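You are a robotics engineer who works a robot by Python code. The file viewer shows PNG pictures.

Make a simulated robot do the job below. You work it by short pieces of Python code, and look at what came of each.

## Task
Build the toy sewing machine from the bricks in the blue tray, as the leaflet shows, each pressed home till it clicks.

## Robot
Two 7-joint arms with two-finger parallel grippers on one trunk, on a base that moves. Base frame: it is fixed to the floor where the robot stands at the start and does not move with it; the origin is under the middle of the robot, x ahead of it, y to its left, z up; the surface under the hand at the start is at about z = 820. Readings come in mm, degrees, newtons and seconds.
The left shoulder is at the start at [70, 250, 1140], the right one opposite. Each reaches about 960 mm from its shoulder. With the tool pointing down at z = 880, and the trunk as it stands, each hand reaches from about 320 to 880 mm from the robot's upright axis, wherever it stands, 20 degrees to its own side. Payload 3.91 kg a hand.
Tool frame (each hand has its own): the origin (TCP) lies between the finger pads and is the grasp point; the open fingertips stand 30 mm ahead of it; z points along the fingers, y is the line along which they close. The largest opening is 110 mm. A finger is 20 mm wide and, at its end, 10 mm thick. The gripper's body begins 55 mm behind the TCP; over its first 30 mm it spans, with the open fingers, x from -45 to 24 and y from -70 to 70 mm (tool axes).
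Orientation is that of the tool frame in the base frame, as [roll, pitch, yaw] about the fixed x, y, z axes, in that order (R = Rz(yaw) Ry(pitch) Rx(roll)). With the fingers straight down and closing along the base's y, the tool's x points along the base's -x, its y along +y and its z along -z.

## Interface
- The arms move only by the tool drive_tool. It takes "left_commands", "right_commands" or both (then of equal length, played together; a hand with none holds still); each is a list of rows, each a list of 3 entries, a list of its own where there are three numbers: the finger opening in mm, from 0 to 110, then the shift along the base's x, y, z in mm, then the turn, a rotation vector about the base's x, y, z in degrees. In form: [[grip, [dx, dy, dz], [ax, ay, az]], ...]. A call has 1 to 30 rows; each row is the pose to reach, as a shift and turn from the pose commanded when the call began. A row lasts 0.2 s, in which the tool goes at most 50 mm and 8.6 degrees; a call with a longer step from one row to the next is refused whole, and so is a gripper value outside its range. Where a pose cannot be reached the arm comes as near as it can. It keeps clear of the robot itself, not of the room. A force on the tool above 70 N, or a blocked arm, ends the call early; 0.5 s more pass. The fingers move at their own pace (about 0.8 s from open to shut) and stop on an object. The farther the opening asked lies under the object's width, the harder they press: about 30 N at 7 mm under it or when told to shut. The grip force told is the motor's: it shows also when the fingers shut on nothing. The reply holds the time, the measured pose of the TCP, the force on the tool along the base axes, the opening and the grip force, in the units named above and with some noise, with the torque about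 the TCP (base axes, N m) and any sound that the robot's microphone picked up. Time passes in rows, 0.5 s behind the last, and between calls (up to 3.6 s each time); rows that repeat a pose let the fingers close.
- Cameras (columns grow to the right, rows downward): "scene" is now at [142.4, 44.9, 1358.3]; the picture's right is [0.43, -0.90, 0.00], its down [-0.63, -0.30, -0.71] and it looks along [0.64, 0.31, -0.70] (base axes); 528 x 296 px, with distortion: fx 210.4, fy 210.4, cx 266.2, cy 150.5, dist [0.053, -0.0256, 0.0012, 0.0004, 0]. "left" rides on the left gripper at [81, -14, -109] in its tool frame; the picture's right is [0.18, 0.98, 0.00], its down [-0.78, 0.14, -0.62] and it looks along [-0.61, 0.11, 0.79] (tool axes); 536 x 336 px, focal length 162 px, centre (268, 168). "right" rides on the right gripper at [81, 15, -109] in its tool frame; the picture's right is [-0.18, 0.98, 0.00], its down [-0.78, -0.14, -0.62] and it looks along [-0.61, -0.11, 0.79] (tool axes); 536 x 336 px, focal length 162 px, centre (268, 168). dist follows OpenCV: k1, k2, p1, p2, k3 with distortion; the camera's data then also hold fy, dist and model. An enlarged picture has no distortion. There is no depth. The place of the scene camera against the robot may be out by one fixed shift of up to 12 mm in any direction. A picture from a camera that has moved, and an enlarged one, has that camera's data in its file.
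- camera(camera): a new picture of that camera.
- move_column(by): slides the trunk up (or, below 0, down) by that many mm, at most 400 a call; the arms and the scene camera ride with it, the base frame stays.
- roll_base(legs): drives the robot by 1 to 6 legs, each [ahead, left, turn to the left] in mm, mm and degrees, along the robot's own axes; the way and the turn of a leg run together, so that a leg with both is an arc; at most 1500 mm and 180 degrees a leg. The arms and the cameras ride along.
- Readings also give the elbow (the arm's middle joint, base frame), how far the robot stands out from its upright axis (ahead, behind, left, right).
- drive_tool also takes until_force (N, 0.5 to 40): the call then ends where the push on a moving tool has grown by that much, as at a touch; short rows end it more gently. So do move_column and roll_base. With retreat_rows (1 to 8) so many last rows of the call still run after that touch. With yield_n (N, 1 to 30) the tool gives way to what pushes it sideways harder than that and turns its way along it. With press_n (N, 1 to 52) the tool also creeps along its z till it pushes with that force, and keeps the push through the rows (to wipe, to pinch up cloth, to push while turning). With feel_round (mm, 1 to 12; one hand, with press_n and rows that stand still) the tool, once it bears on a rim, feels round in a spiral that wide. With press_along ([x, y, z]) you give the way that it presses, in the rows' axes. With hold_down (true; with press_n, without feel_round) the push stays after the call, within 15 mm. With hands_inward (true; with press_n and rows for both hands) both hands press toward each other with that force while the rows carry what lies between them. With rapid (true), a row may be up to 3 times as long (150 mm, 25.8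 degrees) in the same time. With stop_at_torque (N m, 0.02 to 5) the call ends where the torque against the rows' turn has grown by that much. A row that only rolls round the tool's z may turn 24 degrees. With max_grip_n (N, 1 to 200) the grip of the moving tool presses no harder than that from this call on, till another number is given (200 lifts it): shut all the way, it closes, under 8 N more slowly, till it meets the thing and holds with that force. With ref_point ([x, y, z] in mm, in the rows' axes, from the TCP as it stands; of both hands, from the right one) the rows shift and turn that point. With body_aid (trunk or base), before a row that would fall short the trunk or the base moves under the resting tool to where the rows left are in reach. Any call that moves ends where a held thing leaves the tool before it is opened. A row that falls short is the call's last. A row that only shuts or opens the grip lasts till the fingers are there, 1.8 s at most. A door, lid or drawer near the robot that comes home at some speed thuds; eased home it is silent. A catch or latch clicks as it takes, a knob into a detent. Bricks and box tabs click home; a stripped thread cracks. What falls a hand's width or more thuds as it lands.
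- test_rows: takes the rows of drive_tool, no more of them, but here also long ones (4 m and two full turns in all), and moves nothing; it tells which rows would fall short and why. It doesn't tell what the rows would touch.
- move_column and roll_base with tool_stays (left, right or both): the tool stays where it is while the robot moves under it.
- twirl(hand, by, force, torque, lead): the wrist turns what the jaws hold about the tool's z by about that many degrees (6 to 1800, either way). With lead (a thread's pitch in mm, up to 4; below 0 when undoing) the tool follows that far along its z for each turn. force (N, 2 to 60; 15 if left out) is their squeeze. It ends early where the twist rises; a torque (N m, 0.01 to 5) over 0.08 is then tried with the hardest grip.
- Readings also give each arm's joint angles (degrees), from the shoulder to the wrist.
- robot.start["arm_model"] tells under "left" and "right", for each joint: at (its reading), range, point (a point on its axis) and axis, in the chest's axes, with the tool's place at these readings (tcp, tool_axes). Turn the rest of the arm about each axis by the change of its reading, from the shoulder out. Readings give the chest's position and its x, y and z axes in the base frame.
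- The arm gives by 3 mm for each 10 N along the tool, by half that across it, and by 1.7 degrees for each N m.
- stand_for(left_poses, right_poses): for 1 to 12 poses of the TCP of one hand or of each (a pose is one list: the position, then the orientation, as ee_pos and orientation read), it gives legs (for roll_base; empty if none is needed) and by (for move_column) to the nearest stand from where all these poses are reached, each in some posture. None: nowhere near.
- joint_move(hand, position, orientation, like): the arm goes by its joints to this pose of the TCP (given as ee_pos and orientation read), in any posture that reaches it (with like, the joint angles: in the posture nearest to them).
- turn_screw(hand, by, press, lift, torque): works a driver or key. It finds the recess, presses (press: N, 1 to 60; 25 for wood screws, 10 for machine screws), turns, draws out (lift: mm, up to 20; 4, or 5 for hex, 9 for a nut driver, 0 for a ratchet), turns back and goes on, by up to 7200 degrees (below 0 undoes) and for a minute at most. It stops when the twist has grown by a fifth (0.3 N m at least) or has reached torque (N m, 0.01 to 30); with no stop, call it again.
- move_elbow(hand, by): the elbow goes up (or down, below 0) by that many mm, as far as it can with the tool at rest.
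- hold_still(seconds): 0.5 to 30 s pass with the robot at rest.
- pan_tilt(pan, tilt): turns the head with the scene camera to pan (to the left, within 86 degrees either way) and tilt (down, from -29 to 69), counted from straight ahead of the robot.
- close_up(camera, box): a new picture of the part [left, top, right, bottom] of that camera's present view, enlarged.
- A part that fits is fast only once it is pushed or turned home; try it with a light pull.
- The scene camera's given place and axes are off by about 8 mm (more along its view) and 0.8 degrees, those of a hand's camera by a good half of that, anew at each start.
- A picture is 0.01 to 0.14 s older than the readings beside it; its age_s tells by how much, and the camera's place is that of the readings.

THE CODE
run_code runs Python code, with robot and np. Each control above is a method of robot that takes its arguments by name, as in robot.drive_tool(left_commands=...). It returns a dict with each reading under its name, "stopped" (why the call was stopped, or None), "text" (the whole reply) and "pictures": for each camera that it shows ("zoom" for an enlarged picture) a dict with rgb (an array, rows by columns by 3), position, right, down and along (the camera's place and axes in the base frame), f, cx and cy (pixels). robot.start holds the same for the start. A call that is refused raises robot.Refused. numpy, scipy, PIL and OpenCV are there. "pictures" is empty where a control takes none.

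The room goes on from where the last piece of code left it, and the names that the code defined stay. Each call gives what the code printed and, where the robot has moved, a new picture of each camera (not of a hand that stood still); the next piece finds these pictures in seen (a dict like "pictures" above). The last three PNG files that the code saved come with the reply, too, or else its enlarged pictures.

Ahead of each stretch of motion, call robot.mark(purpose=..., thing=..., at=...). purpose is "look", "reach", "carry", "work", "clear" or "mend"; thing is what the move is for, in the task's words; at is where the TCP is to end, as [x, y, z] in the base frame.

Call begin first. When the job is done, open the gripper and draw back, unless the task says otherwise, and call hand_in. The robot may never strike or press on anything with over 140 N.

Request:
begin()

```text
The code runs in /workdir/runs/start0.
t: 0.0
left_ee_pos: [364.9, 448.1, 1154.1]
left_orientation: [180.0, 0.0, -179.9]
left_contact_force: [-0.3, 0.3, 0.2]
left_wrist_torque: [-0.03, -0.01, 0.0]
left_width: 109.9
left_gripper_force: 0.0
left_joint angles: [19.3, 115.8, 0.5, 122.3, 121.8, -93.8, 29.1]
left_elbow: [31.4, 612.1, 1310.3]
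right_ee_pos: [574.0, 56.4, 1056.2]
right_orientation: [-179.9, -0.2, -179.9]
right_contact_force: [-0.6, 0.1, 0.1]
right_wrist_torque: [0.02, 0.0, -0.01]
right_width: 109.6
right_gripper_force: 0.0
right_joint angles: [89.6, 7.8, -73.3, 84.7, -92.1, 106.5, -103.6]
right_elbow: [468.2, -284.2, 1143.8]
trunk travel left (down, up): [-575.0, 365.0]
robot x, y, heading: [-0.0, -0.7, -0.0]
stands out: [622.0, 290.0, 698.0, 357.0]
chest position: [3.5, 3.1, 1139.5]
chest axes: [[1.0, 0.0, -0.0031], [0.0, 1.0, -0.0018], [0.0031, 0.0018, 1.0]]
head pan, tilt: [25.7, 44.4]
at 0 s; pictures: scene, right, left
```

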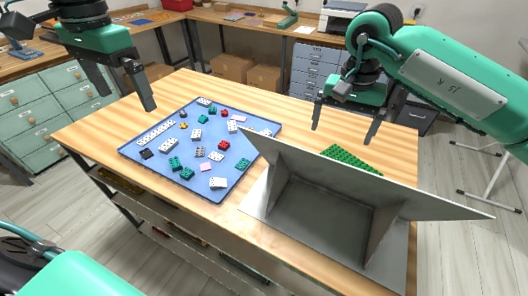

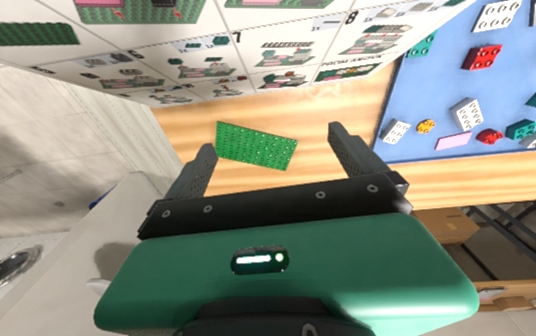

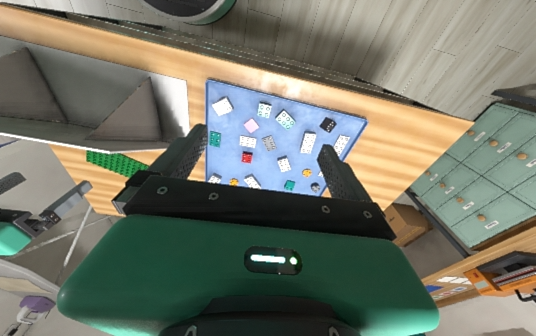

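```python
import json
print(robot.start.keys())
for k,v in robot.start['pictures'].items():
    print(k,{a:(b if a!='rgb' else b.shape) for a,b in v.items()})
print(robot.start['arm_model'])
r=robot.close_up(camera='right',box=[0,0,536,130])
print(r['text'])
r=robot.close_up(camera='scene',box=[100,80,300,220])
r=robot.close_up(camera='left',box=[190,70,380,200])
```

```text
dict_keys(['stopped', 'text', 't', 'left_ee_pos', 'left_orientation', 'left_contact_force', 'left_wrist_torque', 'left_width', 'left_gripper_force', 'left_joint angles', 'left_elbow', 'right_ee_pos', 'right_orientation', 'right_contact_force', 'right_wrist_torque', 'right_width', 'right_gripper_force', 'right_joint angles', 'right_elbow', 'trunk travel left (down, up)', 'robot x, y, heading', 'stands out', 'chest position', 'chest axes', 'head pan, tilt', 'pictures', 'arm_model'])
scene {'position': array([ 142.4,   44.9, 1358.3]), 'right': array([ 4.335e-01, -9.011e-01,  3.000e-04]), 'down': array([-0.6328, -0.3046, -0.7119]), 'along': array([ 0.6416,  0.3084, -0.7023]), 'f': 210.4, 'cx': 266.2, 'cy': 150.5, 'fy': 210.4, 'dist': array([ 0.053 , -0.0256,  0.0012,  0.0004,  0.    ]), 'model': 'radial', 'age_s': 0.026, 'rgb': (296, 528, 3)}
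right {'position': array([ 495.3,   71.3, 1165.5]), 'right': array([ 0.1774,  0.9842, -0.001 ]), 'down': array([ 0.7761, -0.1393,  0.615 ]), 'along': array([ 0.6052, -0.1099, -0.7884]), 'f': 162.5, 'cx': 268.0, 'cy': 168.0, 'age_s': 0.025, 'rgb': (336, 536, 3)}
left {'position': array([ 284.6,  433.4, 1262.7]), 'right': array([-1.755e-01,  9.845e-01, -3.000e-04]), 'down': array([0.7771, 0.1387, 0.6139]), 'along': array([ 0.6045,  0.1075, -0.7893]), 'f': 162.5, 'cx': 268.0, 'cy': 168.0, 'age_s': 0.033, 'rgb': (336, 536, 3)}
{'left': {'at': [19.34, 115.76, 0.53, 122.33, 121.83, -93.77, 29.07], 'range': [[-66.0, 170.0], [-23.0, 147.0], [-147.0, 147.0], [2.0, 144.0], [-164.0, 164.0], [-115.0, 115.0], [-172.0, 172.0]], 'point': [[66.4, 172.4, 0.8], [66.4, 248.0, 1.0], [49.0, 355.9, 50.3], [27.1, 607.8, 172.3], [137.9, 565.5, 191.1], [357.3, 443.5, 208.5], [357.5, 443.6, 153.5]], 'axis': [[0.0, -1.0, -0.0018], [0.9425, -0.0006, 0.3341], [0.1452, -0.8999, -0.4113], [0.3096, 0.4362, -0.8449], [-0.8717, 0.4851, -0.069], [-0.486, -0.874, -0.005], [-0.0052, -0.0028, 1.0]], 'slides': [False, False, False, False, False, False, False], 'tcp': [358.3, 444.0, 18.5], 'tool_axes': [[-1.0, 0.0002, -0.0052], [0.0002, 1.0, 0.0028], [0.0052, 0.0028, -1.0]]}, 'right': {'at': [89.6, 7.84, -73.25, 84.66, -92.12, 106.52, -103.56], 'range': [[-66.0, 170.0], [-23.0, 147.0], [-147.0, 147.0], [2.0, 144.0], [-164.0, 164.0], [-115.0, 115.0], [-172.0, 172.0]], 'point': [[66.4, -176.4, 0.2], [66.4, -252.0, 0.1], [185.3, -268.4, -0.4], [465.3, -287.7, 4.3], [511.3, -181.9, 37.7], [567.5, 52.4, 110.1], [567.7, 52.6, 55.1]], 'axis': [[0.0, -1.0, -0.0018], [-0.0038, 0.0018, -1.0], [0.9906, -0.1364, -0.004], [-0.0357, -0.2872, 0.9572], [0.2234, 0.9313, 0.2877], [-0.9721, 0.2345, -0.0045], [0.0052, 0.0024, -1.0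]], 'slides': [False, False, False, False, False, False, False], 'tcp': [568.4, 52.9, -79.9], 'tool_axes': [[-1.0, 0.0001, -0.0052], [0.0001, 1.0, 0.0024], [0.0052, 0.0024, -1.0]]}}
1.00 times; it has an f, cx and cy of its own
at 0 s; pictures: 002_zoom.png, 003_zoom.png, 004_zoom.png
```

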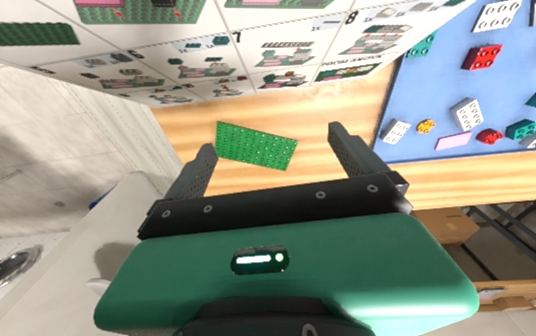

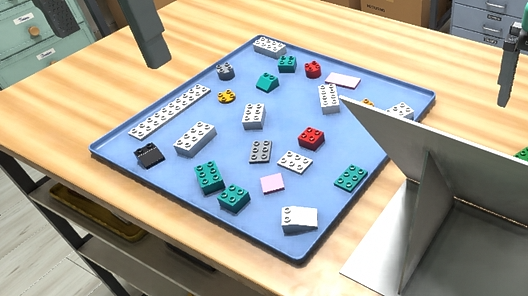

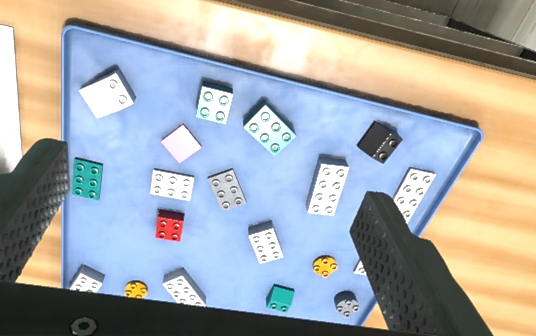

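```python
from PIL import Image
import cv2
def zoom(cam,box):
    r=robot.close_up(camera=cam,box=[float(b) for b in box]); return r['pictures']['zoom']
def save(name,im,s=1):
    if isinstance(im,dict): im=im['rgb']
    I=Image.fromarray(np.ascontiguousarray(im).astype(np.uint8))
    if s!=1: I=I.resize((int(I.width*s),int(I.height*s)),Image.LANCZOS)
    I.save(name)
a=zoom('right',[40,0,220,113]); b=zoom('right',[200,0,420,138]); c=zoom('right',[205,105,310,180])
save('a.png',a,2);save('b.png',b,2);save('c.png',c,2)
print({k:v for k,v in c.items() if k!='rgb'})
```

```text
{'position': array([ 495.3,   71.3, 1165.5]), 'right': array([ 0.1774,  0.9842, -0.001 ]), 'down': array([ 0.7761, -0.1393,  0.615 ]), 'along': array([ 0.6052, -0.1099, -0.7884]), 'f': 728.1, 'cx': 315.0, 'cy': 282.2, 'age_s': 0.025}
at 0 s; pictures: a.png, b.png, c.png
```

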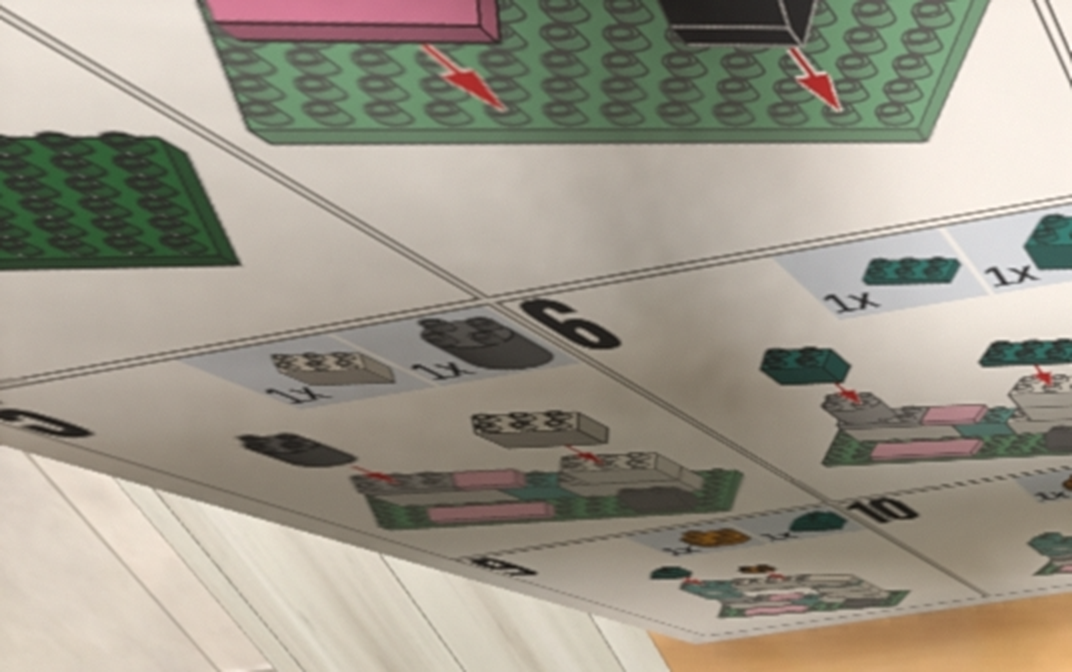

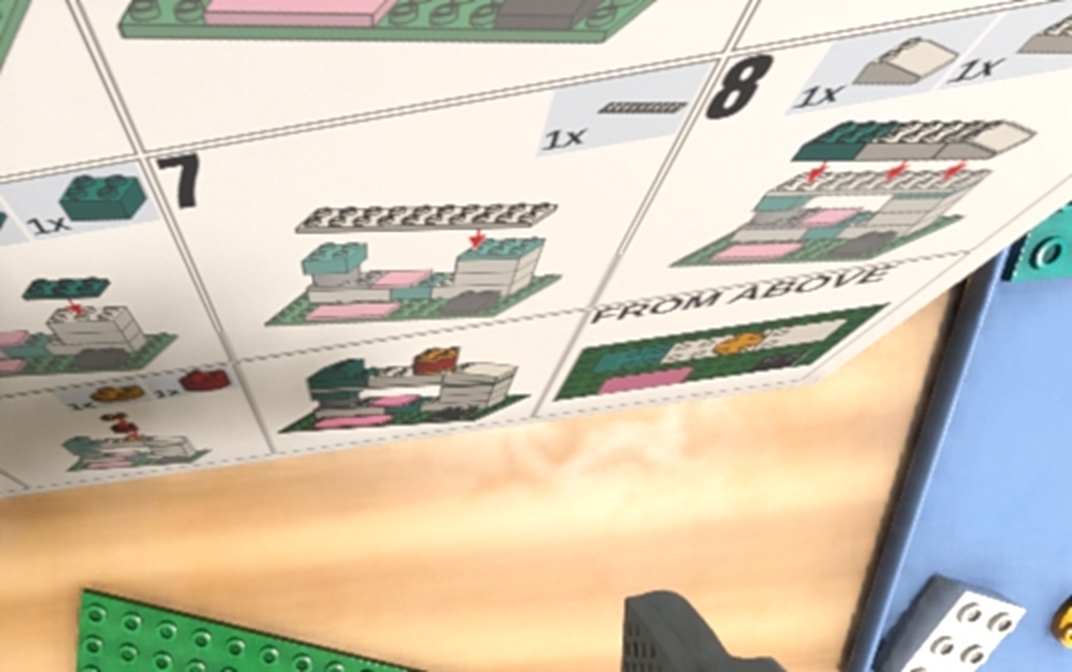

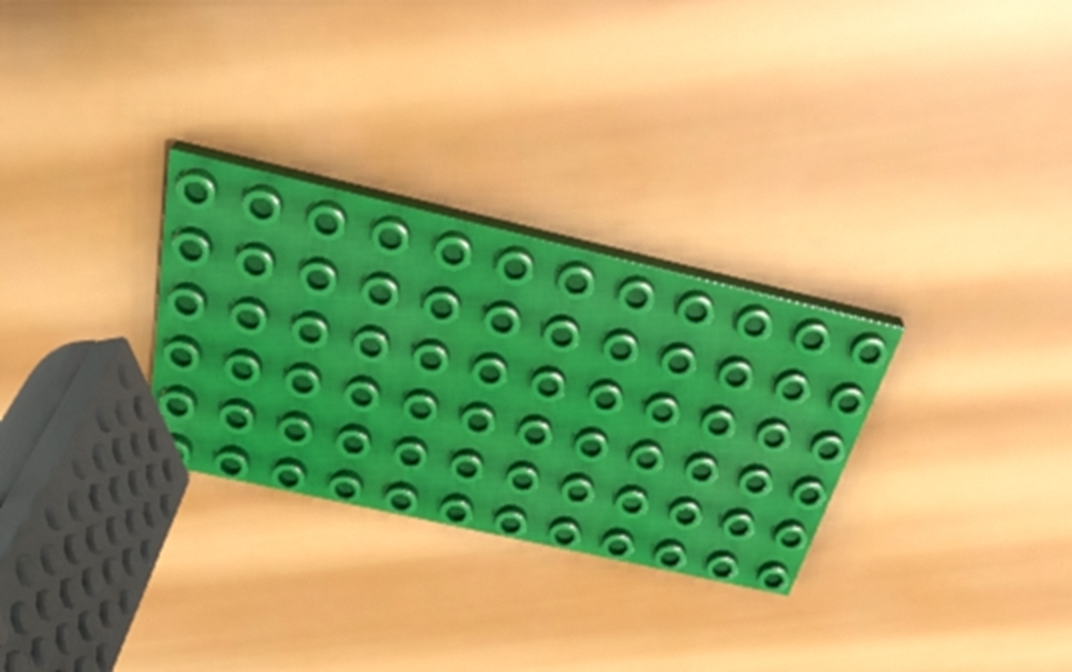

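```python
from scipy.spatial.transform import Rotation as Rot
def ray(p,u,v):
    if 'dist' in p and p.get('dist') is not None:
        K=np.array([[p['f'],0,p['cx']],[0,p.get('fy',p['f']),p['cy']],[0,0,1.]])
        x,y=cv2.undistortPoints(np.array([[[u,v]]],float),K,np.array(p['dist'],float))[0,0]
    else:
        x=(u-p['cx'])/p['f'];y=(v-p['cy'])/p['f']
    return np.array(p['along'])+x*np.array(p['right'])+y*np.array(p['down'])
def hit(p,u,v,z):
    d=ray(p,u,v);o=np.array(p['position']);return o+d*(z-o[2])/d[2]
def proj(p,X):
    X=np.atleast_2d(X)-np.array(p['position'])
    c=np.stack([X@np.array(p['right']),X@np.array(p['down']),X@np.array(p['along'])],1)
    if 'dist' in p and p.get('dist') is not None:
        K=np.array([[p['f'],0,p['cx']],[0,p.get('fy',p['f']),p['cy']],[0,0,1.]])
        return cv2.projectPoints(c,np.zeros(3),np.zeros(3),K,np.array(p['dist'],float))[0][:,0]
    return np.stack([p['cx']+p['f']*c[:,0]/c[:,2],p['cy']+p['f']*c[:,1]/c[:,2]],1)
np.set_printoptions(precision=1,suppress=True,linewidth=150)
S=robot.start['pictures']['scene'];R0=robot.start['pictures']['right'];L0=robot.start['pictures']['left']
for n,(u,v) in dict(tL=(51,134),tFL=(183,68),tFR=(418,129),tR=(416,290),tNear=(352,295),tray1=(117,150),tray2=(200,96),tray3=(283,124),tray4=(218,204),st1=(238,209),st2=(405,294),st3=(409,222),bp=(335,144),bp2=(383,174)).items():
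    print(n,hit(S,u,v,820))
for n,(u,v) in dict(a=(217,122),b=(297,140),c=(285,170),l1=(155,107),l2=(365,78)).items(): print(n,hit(R0,u,v,822))
save('a.png',S,2.5)
b=zoom('scene',[220,100,528,296]);save('b.png',b,2)
c=zoom('scene',[130,0,420,160]);save('c.png',c,2)
```

```text
tL [ 357.4 1067.9  820. ]
tFL [1048.1 1027.6  820. ]
tFR [1006.3 -209.3  820. ]
tR [ 390.3 -192.1  820. ]
tNear [320.6 -71.1 820. ]
tray1 [405.  764.6 820. ]
tray2 [836.1 737.9 820. ]
tray3 [806.5 286.4 820. ]
tray4 [376.1 311.4 820. ]
st1 [387.2 251.1 820. ]
st2 [ 372.  -171.1  820. ]
st3 [ 555.1 -179.1  820. ]
bp [777.1  64.5 820. ]
bp2 [ 700.7 -105.4  820. ]
a [613.  -64.1 822. ]
b [688.5 105.8 822. ]
c [773.9  67.5 822. ]
l1 [ 559.5 -178.9  822. ]
l2 [580.8 240.  822. ]
at 0 s; pictures: a.png, b.png, c.png
```

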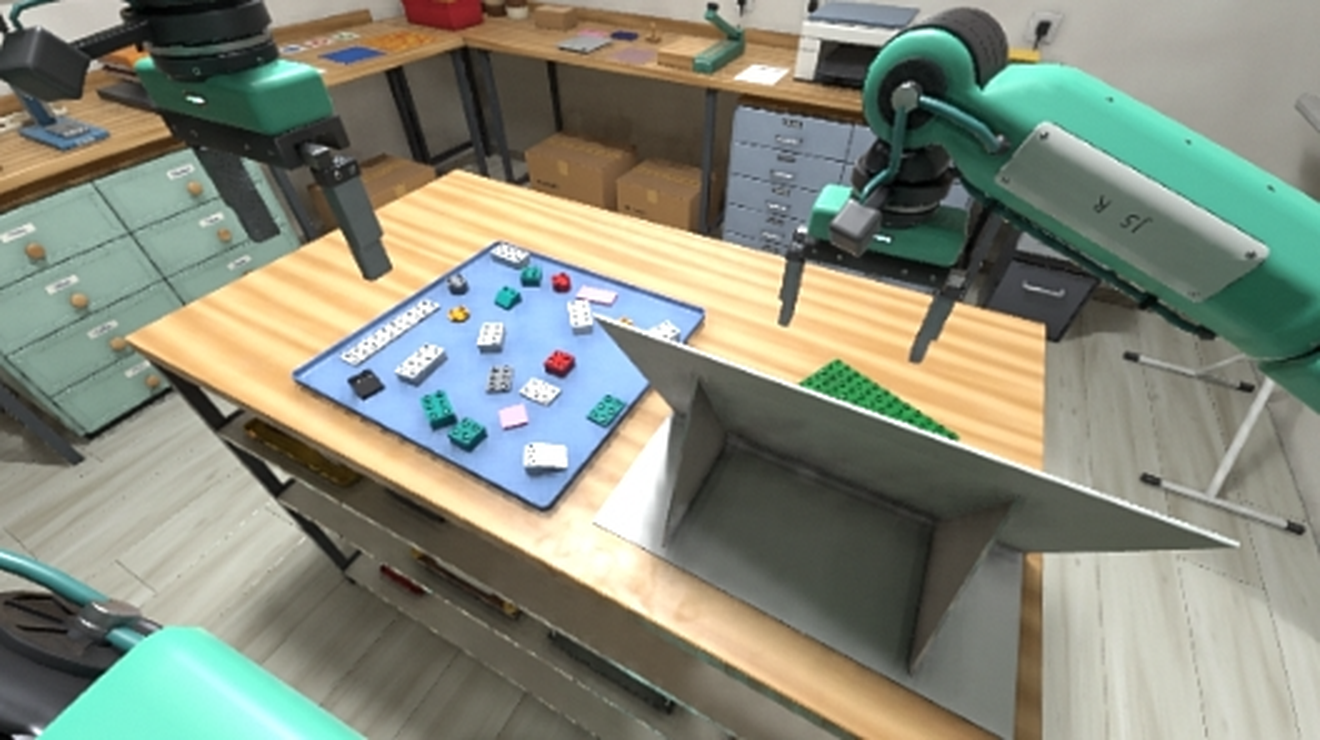

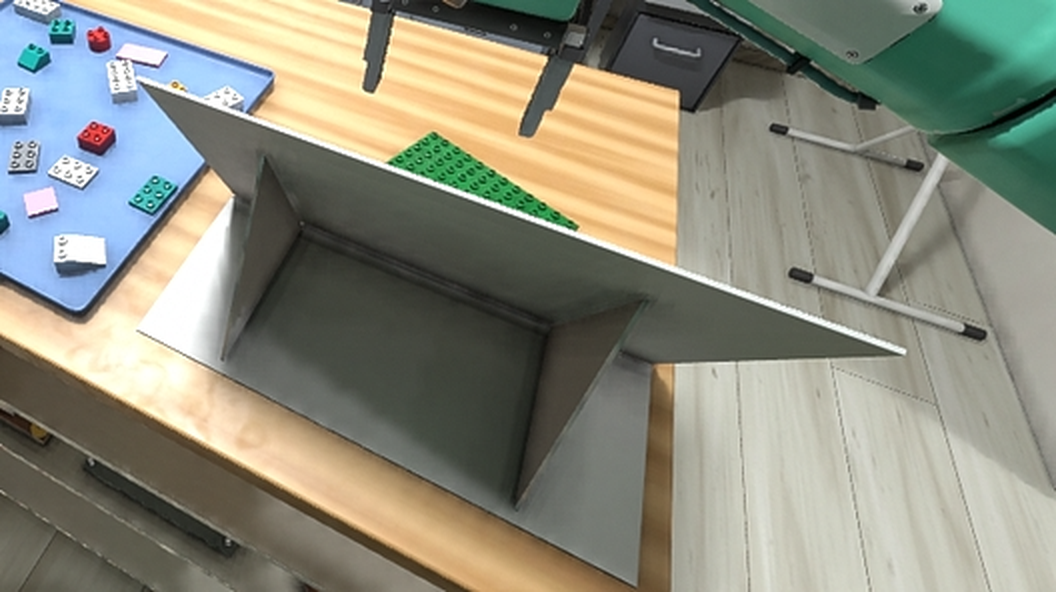

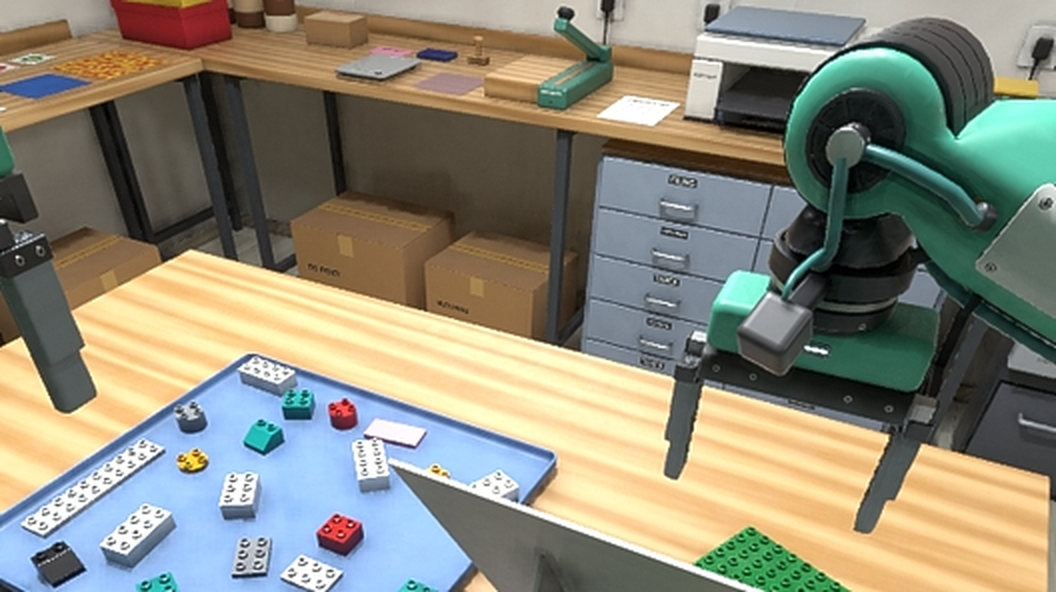

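```python
a=zoom('left',[100,0,300,125]);save('a.png',a,2);ZL1=a
b=zoom('scene',[110,85,200,160]);save('b.png',b,2)
c=zoom('scene',[175,88,290,153]);save('c.png',c,2)
for u,v in [(150,0),(165,17),(190,24),(215,20),(232,5)]:
    print([hit(L0,u,v,z) for z in (50,150,250)])
```

```text
[array([ 223.7, -206.1,   50. ]), array([ 228.8, -153.4,  150. ]), array([ 233.8, -100.6,  250. ])]
[array([ 278.9, -142.3,   50. ]), array([279.4, -94.8, 150. ]), array([279.9, -47.3, 250. ])]
[array([284.7, -10.5,  50. ]), array([284.7,  26.1, 150. ]), array([284.7,  62.7, 250. ])]
[array([243.2, 127.7,  50. ]), array([246.6, 152.9, 150. ]), array([250. , 178.1, 250. ])]
[array([167.1, 217.9,  50. ]), array([176.8, 235.6, 150. ]), array([186.5, 253.4, 250. ])]
at 0 s; pictures: a.png, b.png, c.png
```

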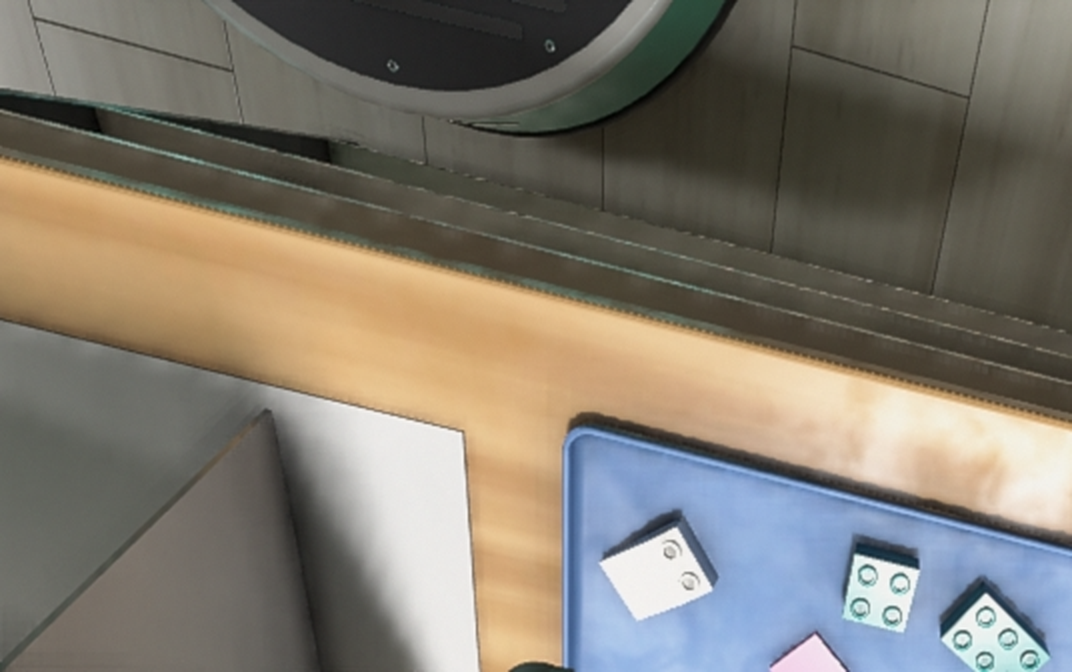

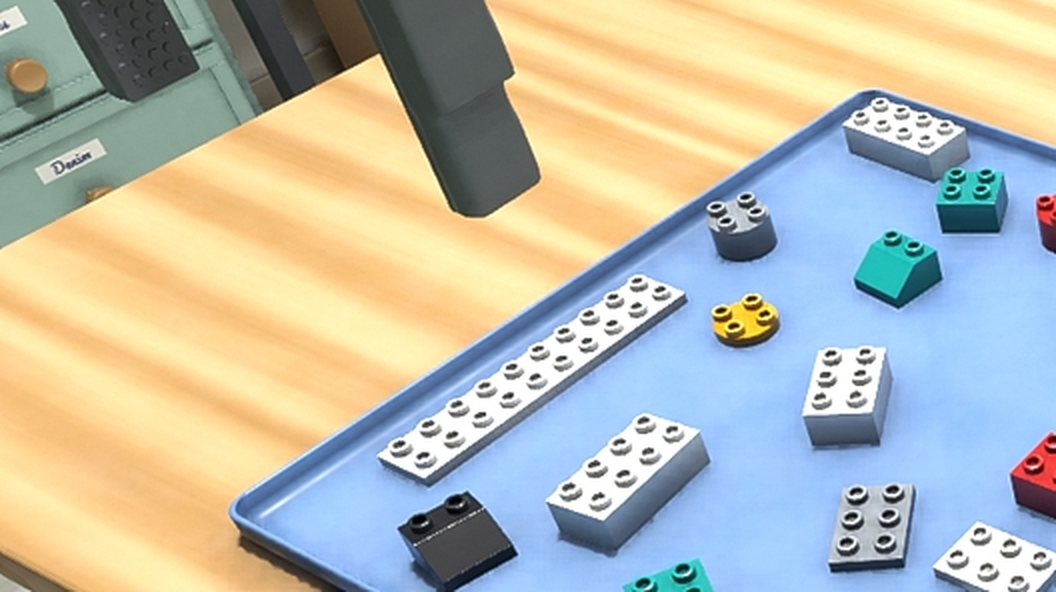

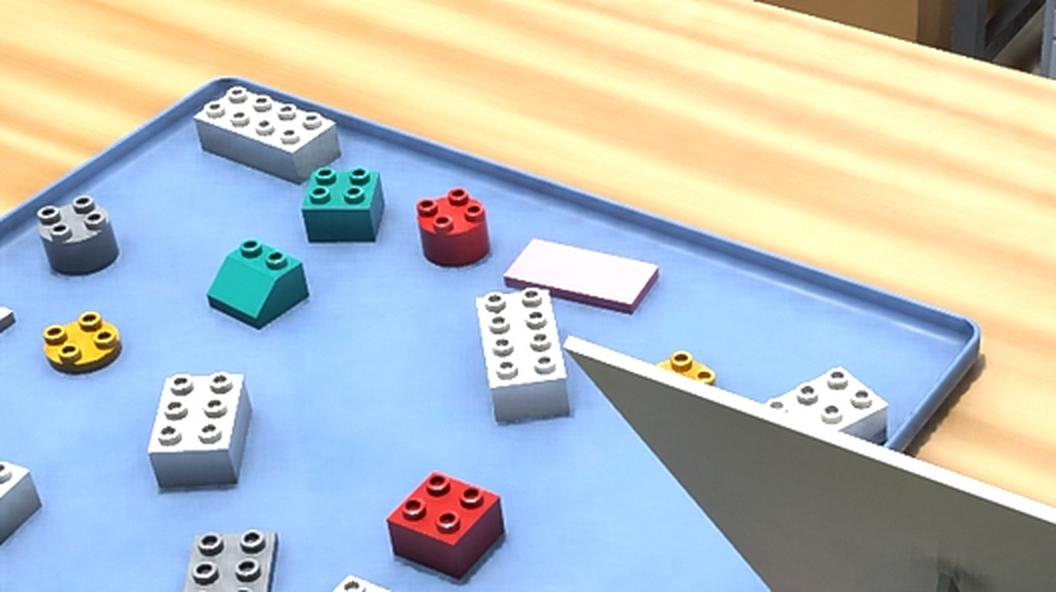

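```python
a=zoom('left',[0,60,220,198]);save('a.png',a,2);ZL2=a
b=zoom('scene',[125,140,260,216]);save('b.png',b,2)
def tri(obs):
    A=np.zeros((3,3));B=np.zeros(3)
    for p,u,v in obs:
        d=ray(p,u,v);d/=np.linalg.norm(d);M=np.eye(3)-np.outer(d,d);A+=M;B+=M@np.array(p['position'])
    X=np.linalg.solve(A,B)
    return X,[np.linalg.norm(np.cross(X-np.array(p['position']),ray(p,u,v)/np.linalg.norm(ray(p,u,v)))) for p,u,v in obs]
print('edge',hit(ZL1,0,157/2,820),hit(ZL1,535,425/2,820),hit(L0,472,122,820))
print('stand',hit(ZL1,464/2,431/2,822),'tray',hit(ZL1,568/2,428/2,830))
```

```text
edge [326.   86.6 820. ] [342.2 521.4 820. ] [ 360.  1032.7  820. ]
stand [392.3 252.2 822. ] tray [381. 301. 830.]
at 0 s; pictures: a.png, b.png
```

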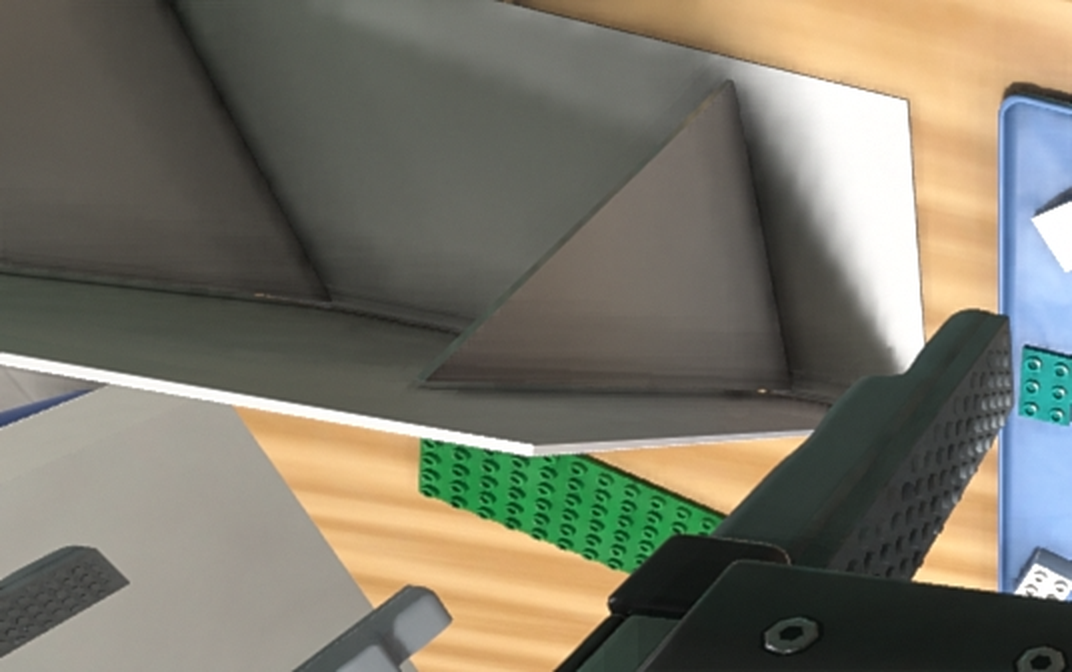

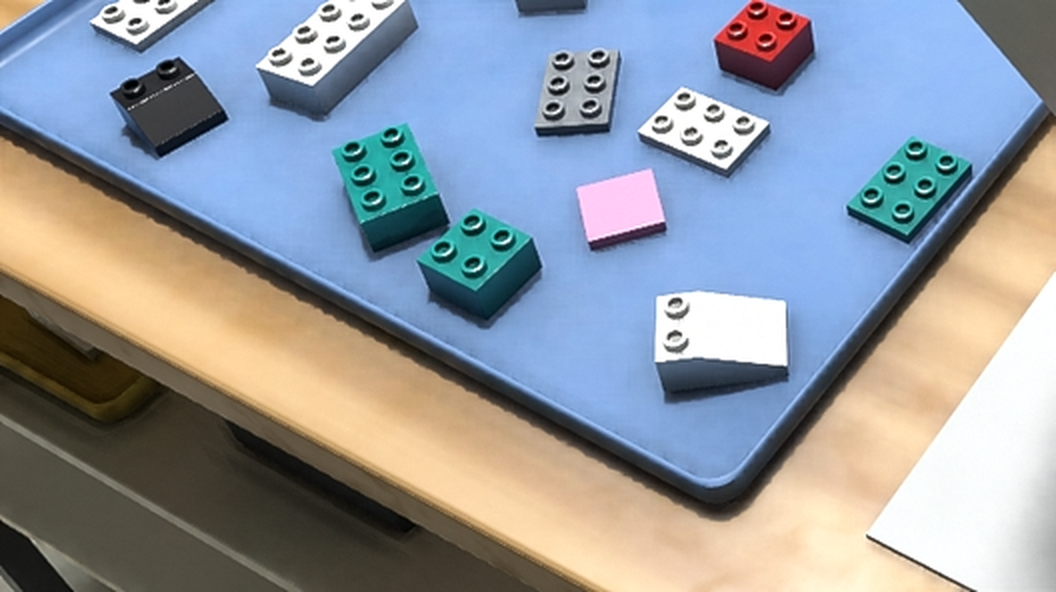

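```python
X,e=tri([(ZL2,533/2,451/2),(S,238,126.4)]);print(X,e)
print(hit(S,495.5,217.6,X[2]))
AM=robot.start['arm_model']
def fk(hand,q,chest_p,chest_R):
    m=AM[hand];T=np.eye(4);pts=[];axs=[]
    for i in range(7):
        p=np.array(m['point'][i]);a=np.array(m['axis'][i]);a=a/np.linalg.norm(a)
        pts.append(T[:3,:3]@p+T[:3,3]);axs.append(T[:3,:3]@a)
        Ri=Rot.from_rotvec(a*np.radians(q[i]-m['at'][i])).as_matrix()
        Ti=np.eye(4);Ti[:3,:3]=Ri;Ti[:3,3]=p-Ri@p
        T=T@Ti
    tcp=T[:3,:3]@np.array(m['tcp'])+T[:3,3];Rt=T[:3,:3]@np.array(m['tool_axes']).T
    return chest_R@tcp+chest_p,chest_R@Rt,np.array(pts)@chest_R.T+chest_p,np.array(axs)@chest_R.T
st=robot.start
cp=np.array(st['chest position']);cR=np.array(st['chest axes']).T
for h in('left','right'):
    print(fk(h,st[h+'_joint angles'],cp,cR)[:3])
def rpy(o): return Rot.from_euler('xyz',o,degrees=True).as_matrix()
print(robot.stand_for(left_poses=[[810,700,850,180,0,180],[420,350,850,180,0,180],[440,680,850,180,0,180],[665,-70,860,180,0,66],[740,80,860,180,0,66]])['text'])
```

```text
[ 433.   250.3 1083.5] [np.float64(0.12974342210295395), np.float64(0.12974342210280362)]
[ 412.4 -175.8 1083.5]
(array([ 361.9,  447.5, 1156. ]), array([[-1., -0.,  0.],
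       [-0.,  1.,  0.],
       [-0.,  0., -1.]]), array([[  69.9,  175.5, 1139.8],
       [  69.9,  251.1, 1139.8],
       [  52.7,  359.1, 1189.1],
       [  31.2,  611.1, 1310.9],
       [ 142.1,  568.9, 1329.3],
       [ 361.7,  447.1, 1346. ],
       [ 361.6,  447.2, 1291. ]]))
(array([ 571.2,   56.3, 1057.4]), array([[-1., -0.,  0.],
       [-0.,  1.,  0.],
       [-0.,  0., -1.]]), array([[  69.9, -173.3, 1139.8],
       [  69.9, -248.9, 1139.8],
       [ 188.8, -265.2, 1139. ],
       [ 468.8, -284.3, 1142.9],
       [ 514.8, -178.4, 1175.8],
       [ 570.9,   56.2, 1247.4],
       [ 570.9,   56.3, 1192.4]]))
legs: [[0.0, 225.0, 0.0], [0.0, 0.0, -30.0]]
by: 100.0
at 0 s; pictures: scene
```

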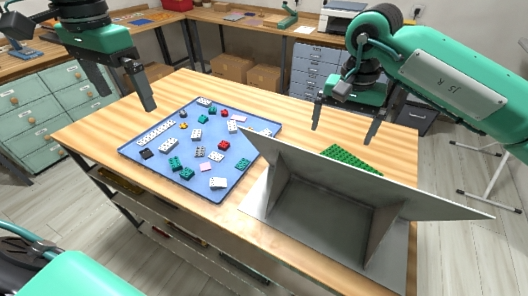

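```python
import time, os
print(os.cpu_count())
def mosaic(cam,box,s=6.0):
    W,H=(528,296) if cam=='scene' else (536,336)
    tw,th=W/s,H/s
    l,t,r,b=box
    nx=max(1,int(np.ceil((r-l-2)/(tw-2))));ny=max(1,int(np.ceil((b-t-2)/(th-2))))
    xs=np.linspace(l,r-tw,nx) if nx>1 else [(l+r-tw)/2];ys=np.linspace(t,b-th,ny) if ny>1 else [(t+b-th)/2]
    tiles=[zoom(cam,[max(0,min(W-tw,x)),max(0,min(H-th,y)),max(0,min(W-tw,x))+tw,max(0,min(H-th,y))+th]) for y in ys for x in xs]
    f=tiles[0]['f']
    x0=min(-T['cx']/T['f'] for T in tiles);x1=max((W-1-T['cx'])/T['f'] for T in tiles)
    y0=min(-T['cy']/T['f'] for T in tiles);y1=max((H-1-T['cy'])/T['f'] for T in tiles)
    cx,cy=-x0*f,-y0*f;w,h=int((x1-x0)*f)+1,int((y1-y0)*f)+1
    acc=np.zeros((h,w,3),np.float32);wt=np.zeros((h,w),np.float32)
    yy,xx=np.mgrid[0:H,0:W];w0=(np.minimum(np.minimum(xx,W-1-xx),np.minimum(yy,H-1-yy))+0.01).clip(0,10).astype(np.float32)
    for T in tiles:
        k=f/T['f'];M=np.array([[k,0,cx-k*T['cx']],[0,k,cy-k*T['cy']]])
        ww=cv2.warpAffine(w0,M,(w,h));acc+=cv2.warpAffine(T['rgb'].astype(np.float32),M,(w,h),flags=cv2.INTER_CUBIC,borderMode=cv2.BORDER_REPLICATE)*ww[...,None];wt+=ww
    out={k:np.mean([T[k] for T in tiles],0) for k in('position','right','down','along')}
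    out.update(f=f,cx=cx,cy=cy,rgb=(acc/np.maximum(wt,1e-6)[...,None]).clip(0,255).astype(np.uint8),spread=np.ptp([T['position'] for T in tiles],axis=0))
    return out
t=time.time()
MS=mosaic('scene',[112,90,290,210]);print(time.time()-t,MS['rgb'].shape,MS['f'],MS['spread'])
ML=mosaic('left',[200,75,375,195]);MR=mosaic('right',[365,0,536,170]);MRb=mosaic('right',[205,112,305,176])
print(time.time()-t)
save('a.png',MS,1.3);save('b.png',ML);save('c.png',MR)
```

```text
2
5.393481969833374 (723, 1066, 3) 1273.8 [0. 0. 0.]
15.233122110366821
at 0 s; pictures: a.png, b.png, c.png
```

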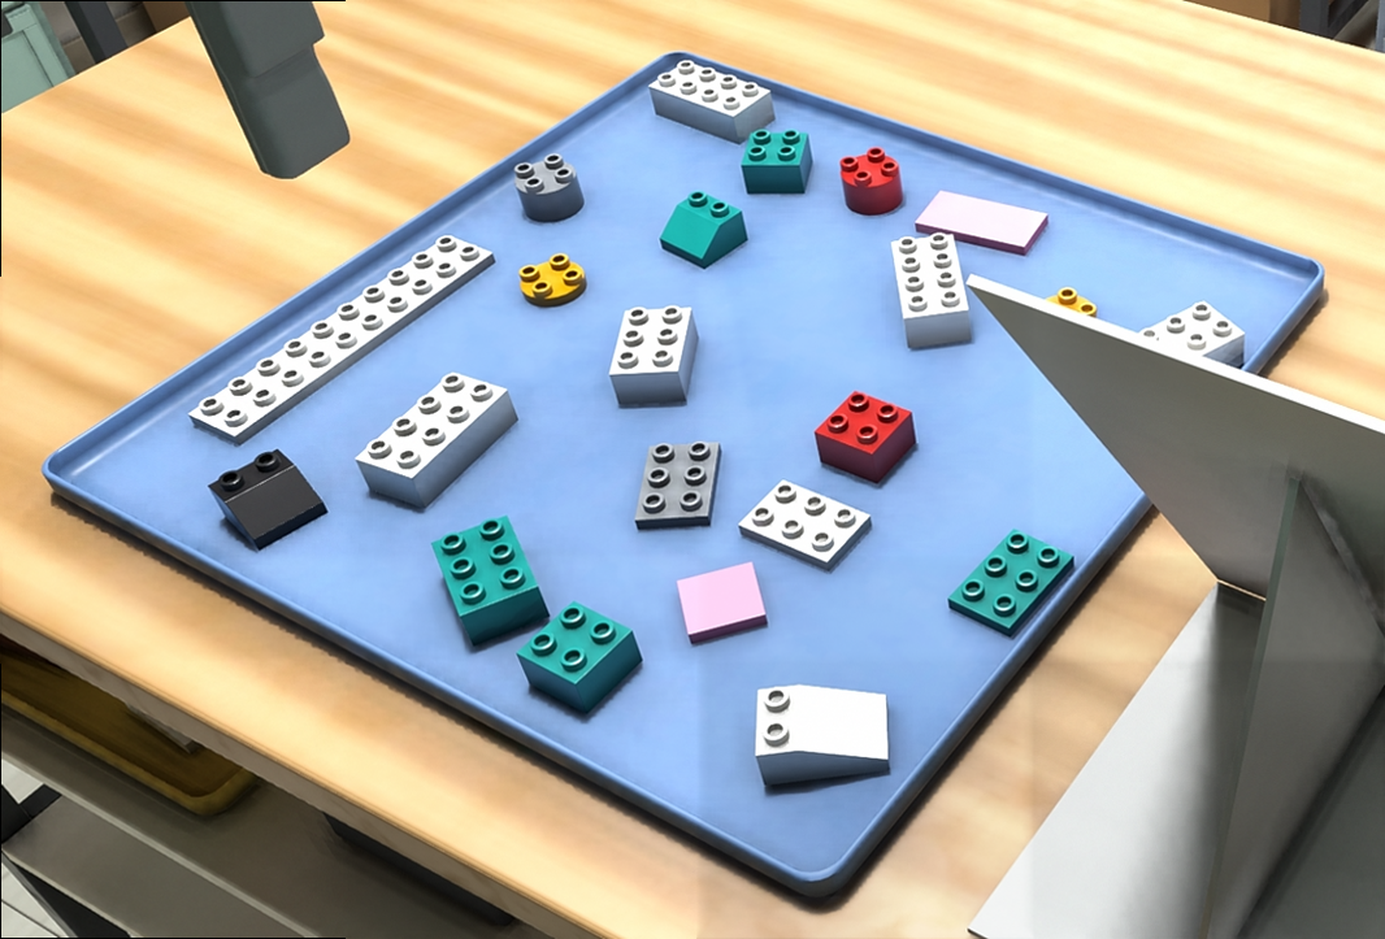

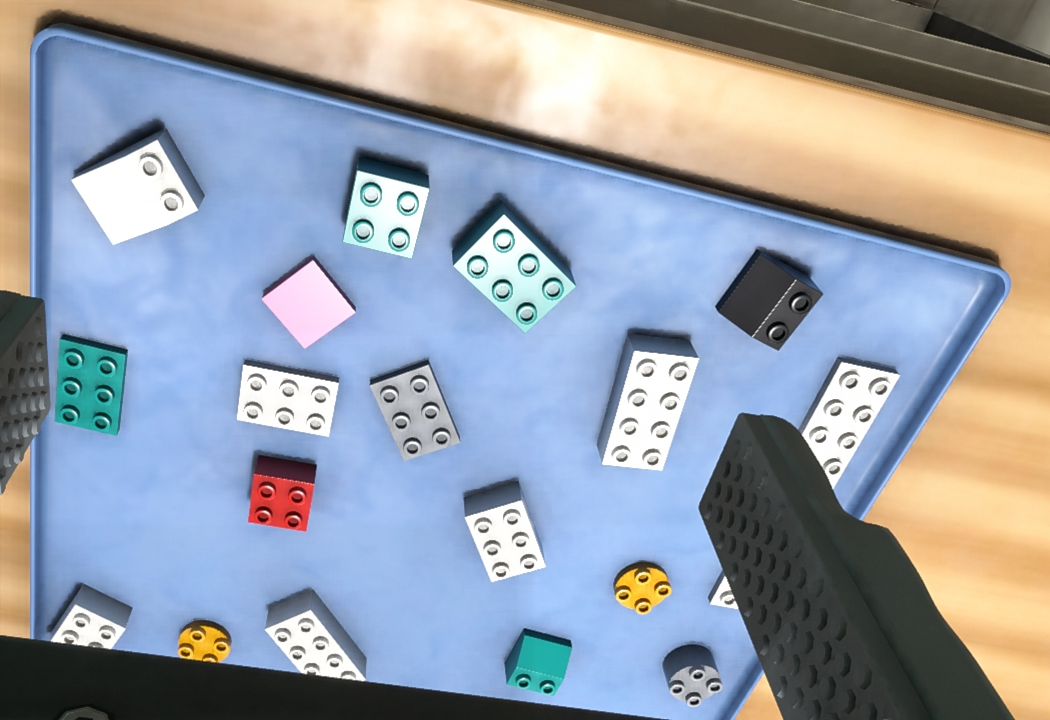

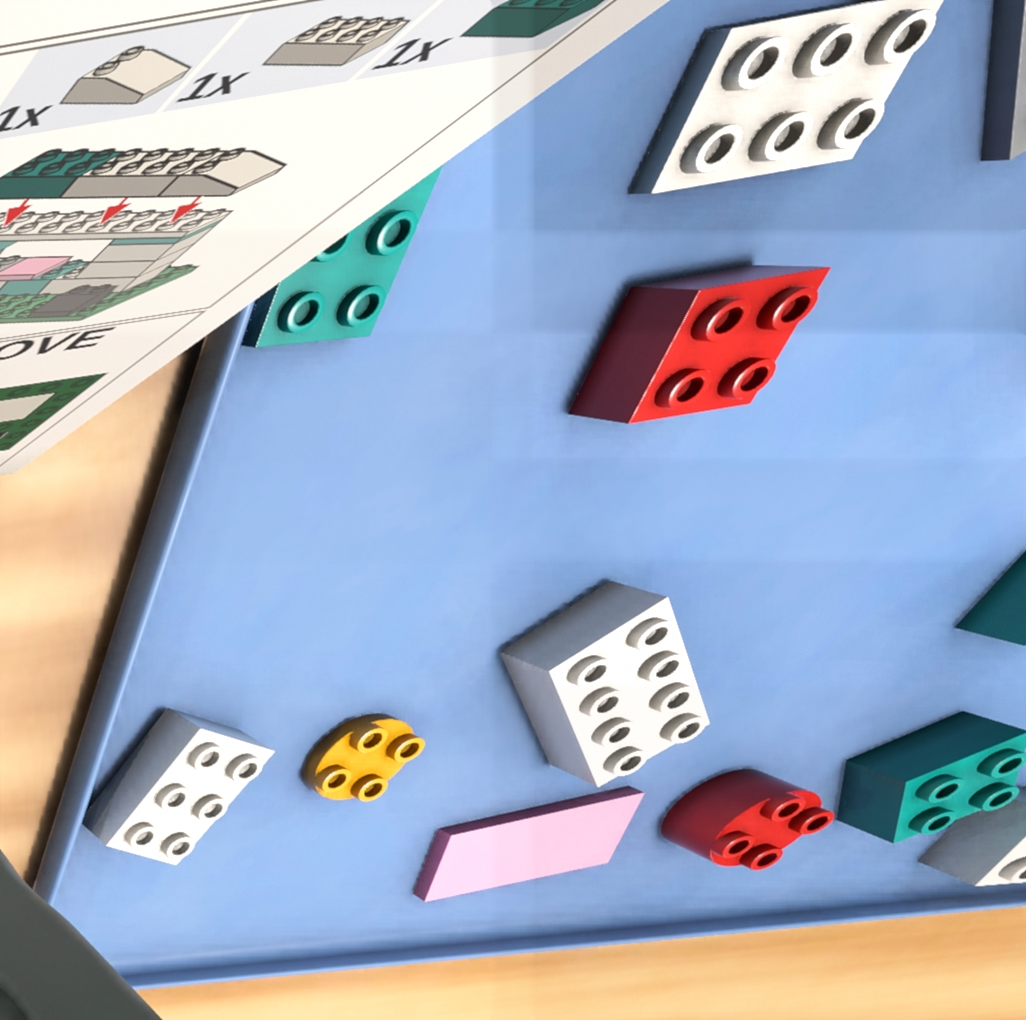

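```python
ZT=823.  # tray floor guess
# name: (height, pixel of first stud, pixel of last stud along the same row ... ) as seen at 1.3x
raw=dict(
 w24A=(23,[(667,77),(732,100),(686,65),(751,88)]),
 t22A=(23,[(757,151),(787,151),(762,134),(791,134)]),
 redR=(23,[(849,162),(863,175),(876,153),(889,166)]),
 pink24=(6.4,[(916,217),(1026,248),(941,190),(1049,213)]),
 greyR=(23,[(523,168),(534,182),(553,160),(564,173)]),
 yelA=(10,[(530,271),(543,288),(559,261),(573,277)]),
 w210=(10,[(210,405),(446,242),(234,417),(469,252)]),
 w23A=(23,[(627,357),(638,314),(662,356),(672,313)]),
 w24B=(23,[(915,301),(907,243),(950,297),(939,239)]),
 red22=(23,[(837,421),(867,432),(858,400),(887,410)]),
 w24C=(23,[(379,447),(453,380),(407,457),(482,390)]),
 g23=(10,[(655,503),(663,451),(692,501),(698,449)]),
 wp23=(10,[(762,515),(822,541),(785,491),(845,516)]),
 t23=(23,[(472,591),(452,543),(512,574),(490,527)]),
 t22B=(23,[(542,642),(573,658),(573,616),(603,630)]),
 pink22=(6.4,[(691,636),(767,617),(677,581),(752,562)]),
 tp23=(10,[(972,590),(1017,541),(1005,602),(1048,554)]),
 black=(23,[(230,479),(266,460)]),tslope=(23,[(697,197),(719,207)]),wslope=(23,[(776,698),(776,733)]))
rough={}
for n,(h,px) in raw.items():
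    P=np.array([hit(MS,u/1.3,v/1.3,ZT+h) for u,v in px]);d=P[1]-P[0]+(P[3]-P[2] if len(P)>2 else 0)
    rough[n]=(P.mean(0)[:2],np.degrees(np.arctan2(d[1],d[0])))
    print(n,P.mean(0),round(rough[n][1],1),round(np.linalg.norm(P[1]-P[0]),1),round(np.linalg.norm(P[2]-P[0]),1) if len(P)>2 else '')
for n,(h,px) in dict(w23B=(23,[(140,835),(207,755),(175,845),(243,766)]),yelB=(10,[(335,779),(371,737),(371,788),(408,746)]),red22=(23,[(683,388),(722,318),(750,378),(790,307)])).items():
    P=np.array([hit(MR,u,v,ZT+h) for u,v in px]);d=P[1]-P[0]+P[3]-P[2]
    print(n,P.mean(0),np.degrees(np.arctan2(d[1],d[0])),np.linalg.norm(P[1]-P[0]))
    if n not in rough: rough[n]=(P.mean(0)[:2],np.degrees(np.arctan2(d[1],d[0])))
print('red by left',np.mean([hit(ML,u,v,ZT+23) for u,v in[(266,491),(299,495),(263,515),(295,519)]],0))
g=zoom('scene',[290,45,410,150]);save('a.png',g,2);GZ=g
g2=zoom('scene',[0,0,170,120]);save('b.png',g2,2);GZ2=g2
```

```text
w24A [779.2 666.2 846. ] -94.5 49.4 15.6
t22A [744.5 594.7 846. ] -64.3 16.5 16.8
redR [749.7 535.7 846. ] -118.1 15.5 16.1
pink24 [753.9 468.3 829.4] -86.2 67.4 27.3
greyR [667.9 690.9 846. ] -117.5 16.4 16.1
yelA [610.3 639.6 833. ] -116.3 17.7 15.2
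w210 [534.4 703.7 833. ] -3.1 145.6 17.0
w23A [582.4 549.8 846. ] 30.2 32.3 16.5
w24B [684.  456.8 846. ] 37.9 48.5 17.2
red22 [578.5 425.1 846. ] -90.3 16.4 16.1
w24C [491.9 601.6 846. ] 2.7 49.1 16.1
g23 [519.8 487.5 833. ] 33.1 33.6 16.2
wp23 [523.7 421.4 833. ] -92.5 33.0 16.7
t23 [435.2 519.  846. ] 58.1 31.8 16.6
t22B [418.6 455.9 846. ] -92.8 16.7 16.2
pink22 [471.1 426.5 829.4] -44.6 31.3 32.9
tp23 [534.7 322.4 833. ] -5.0 32.9 15.9
black [431.3 649.8 846. ] -16.8 16.3 
tslope [683.  592.7 846. ] -98.0 16.3 
wslope [421.6 359.1 846. ] -144.0 17.0 
w23B [697.3 314.2 846. ] 153.46119548305623 32.10727740316855
yelB [700.8 383.7 833. ] 157.46635304808748 16.374344187965132
red22 [580.1 419.6 846. ] 178.65857060571184 16.030550764353688
red by left [581.1 418.9 846. ]
at 0 s; pictures: a.png, b.png
```

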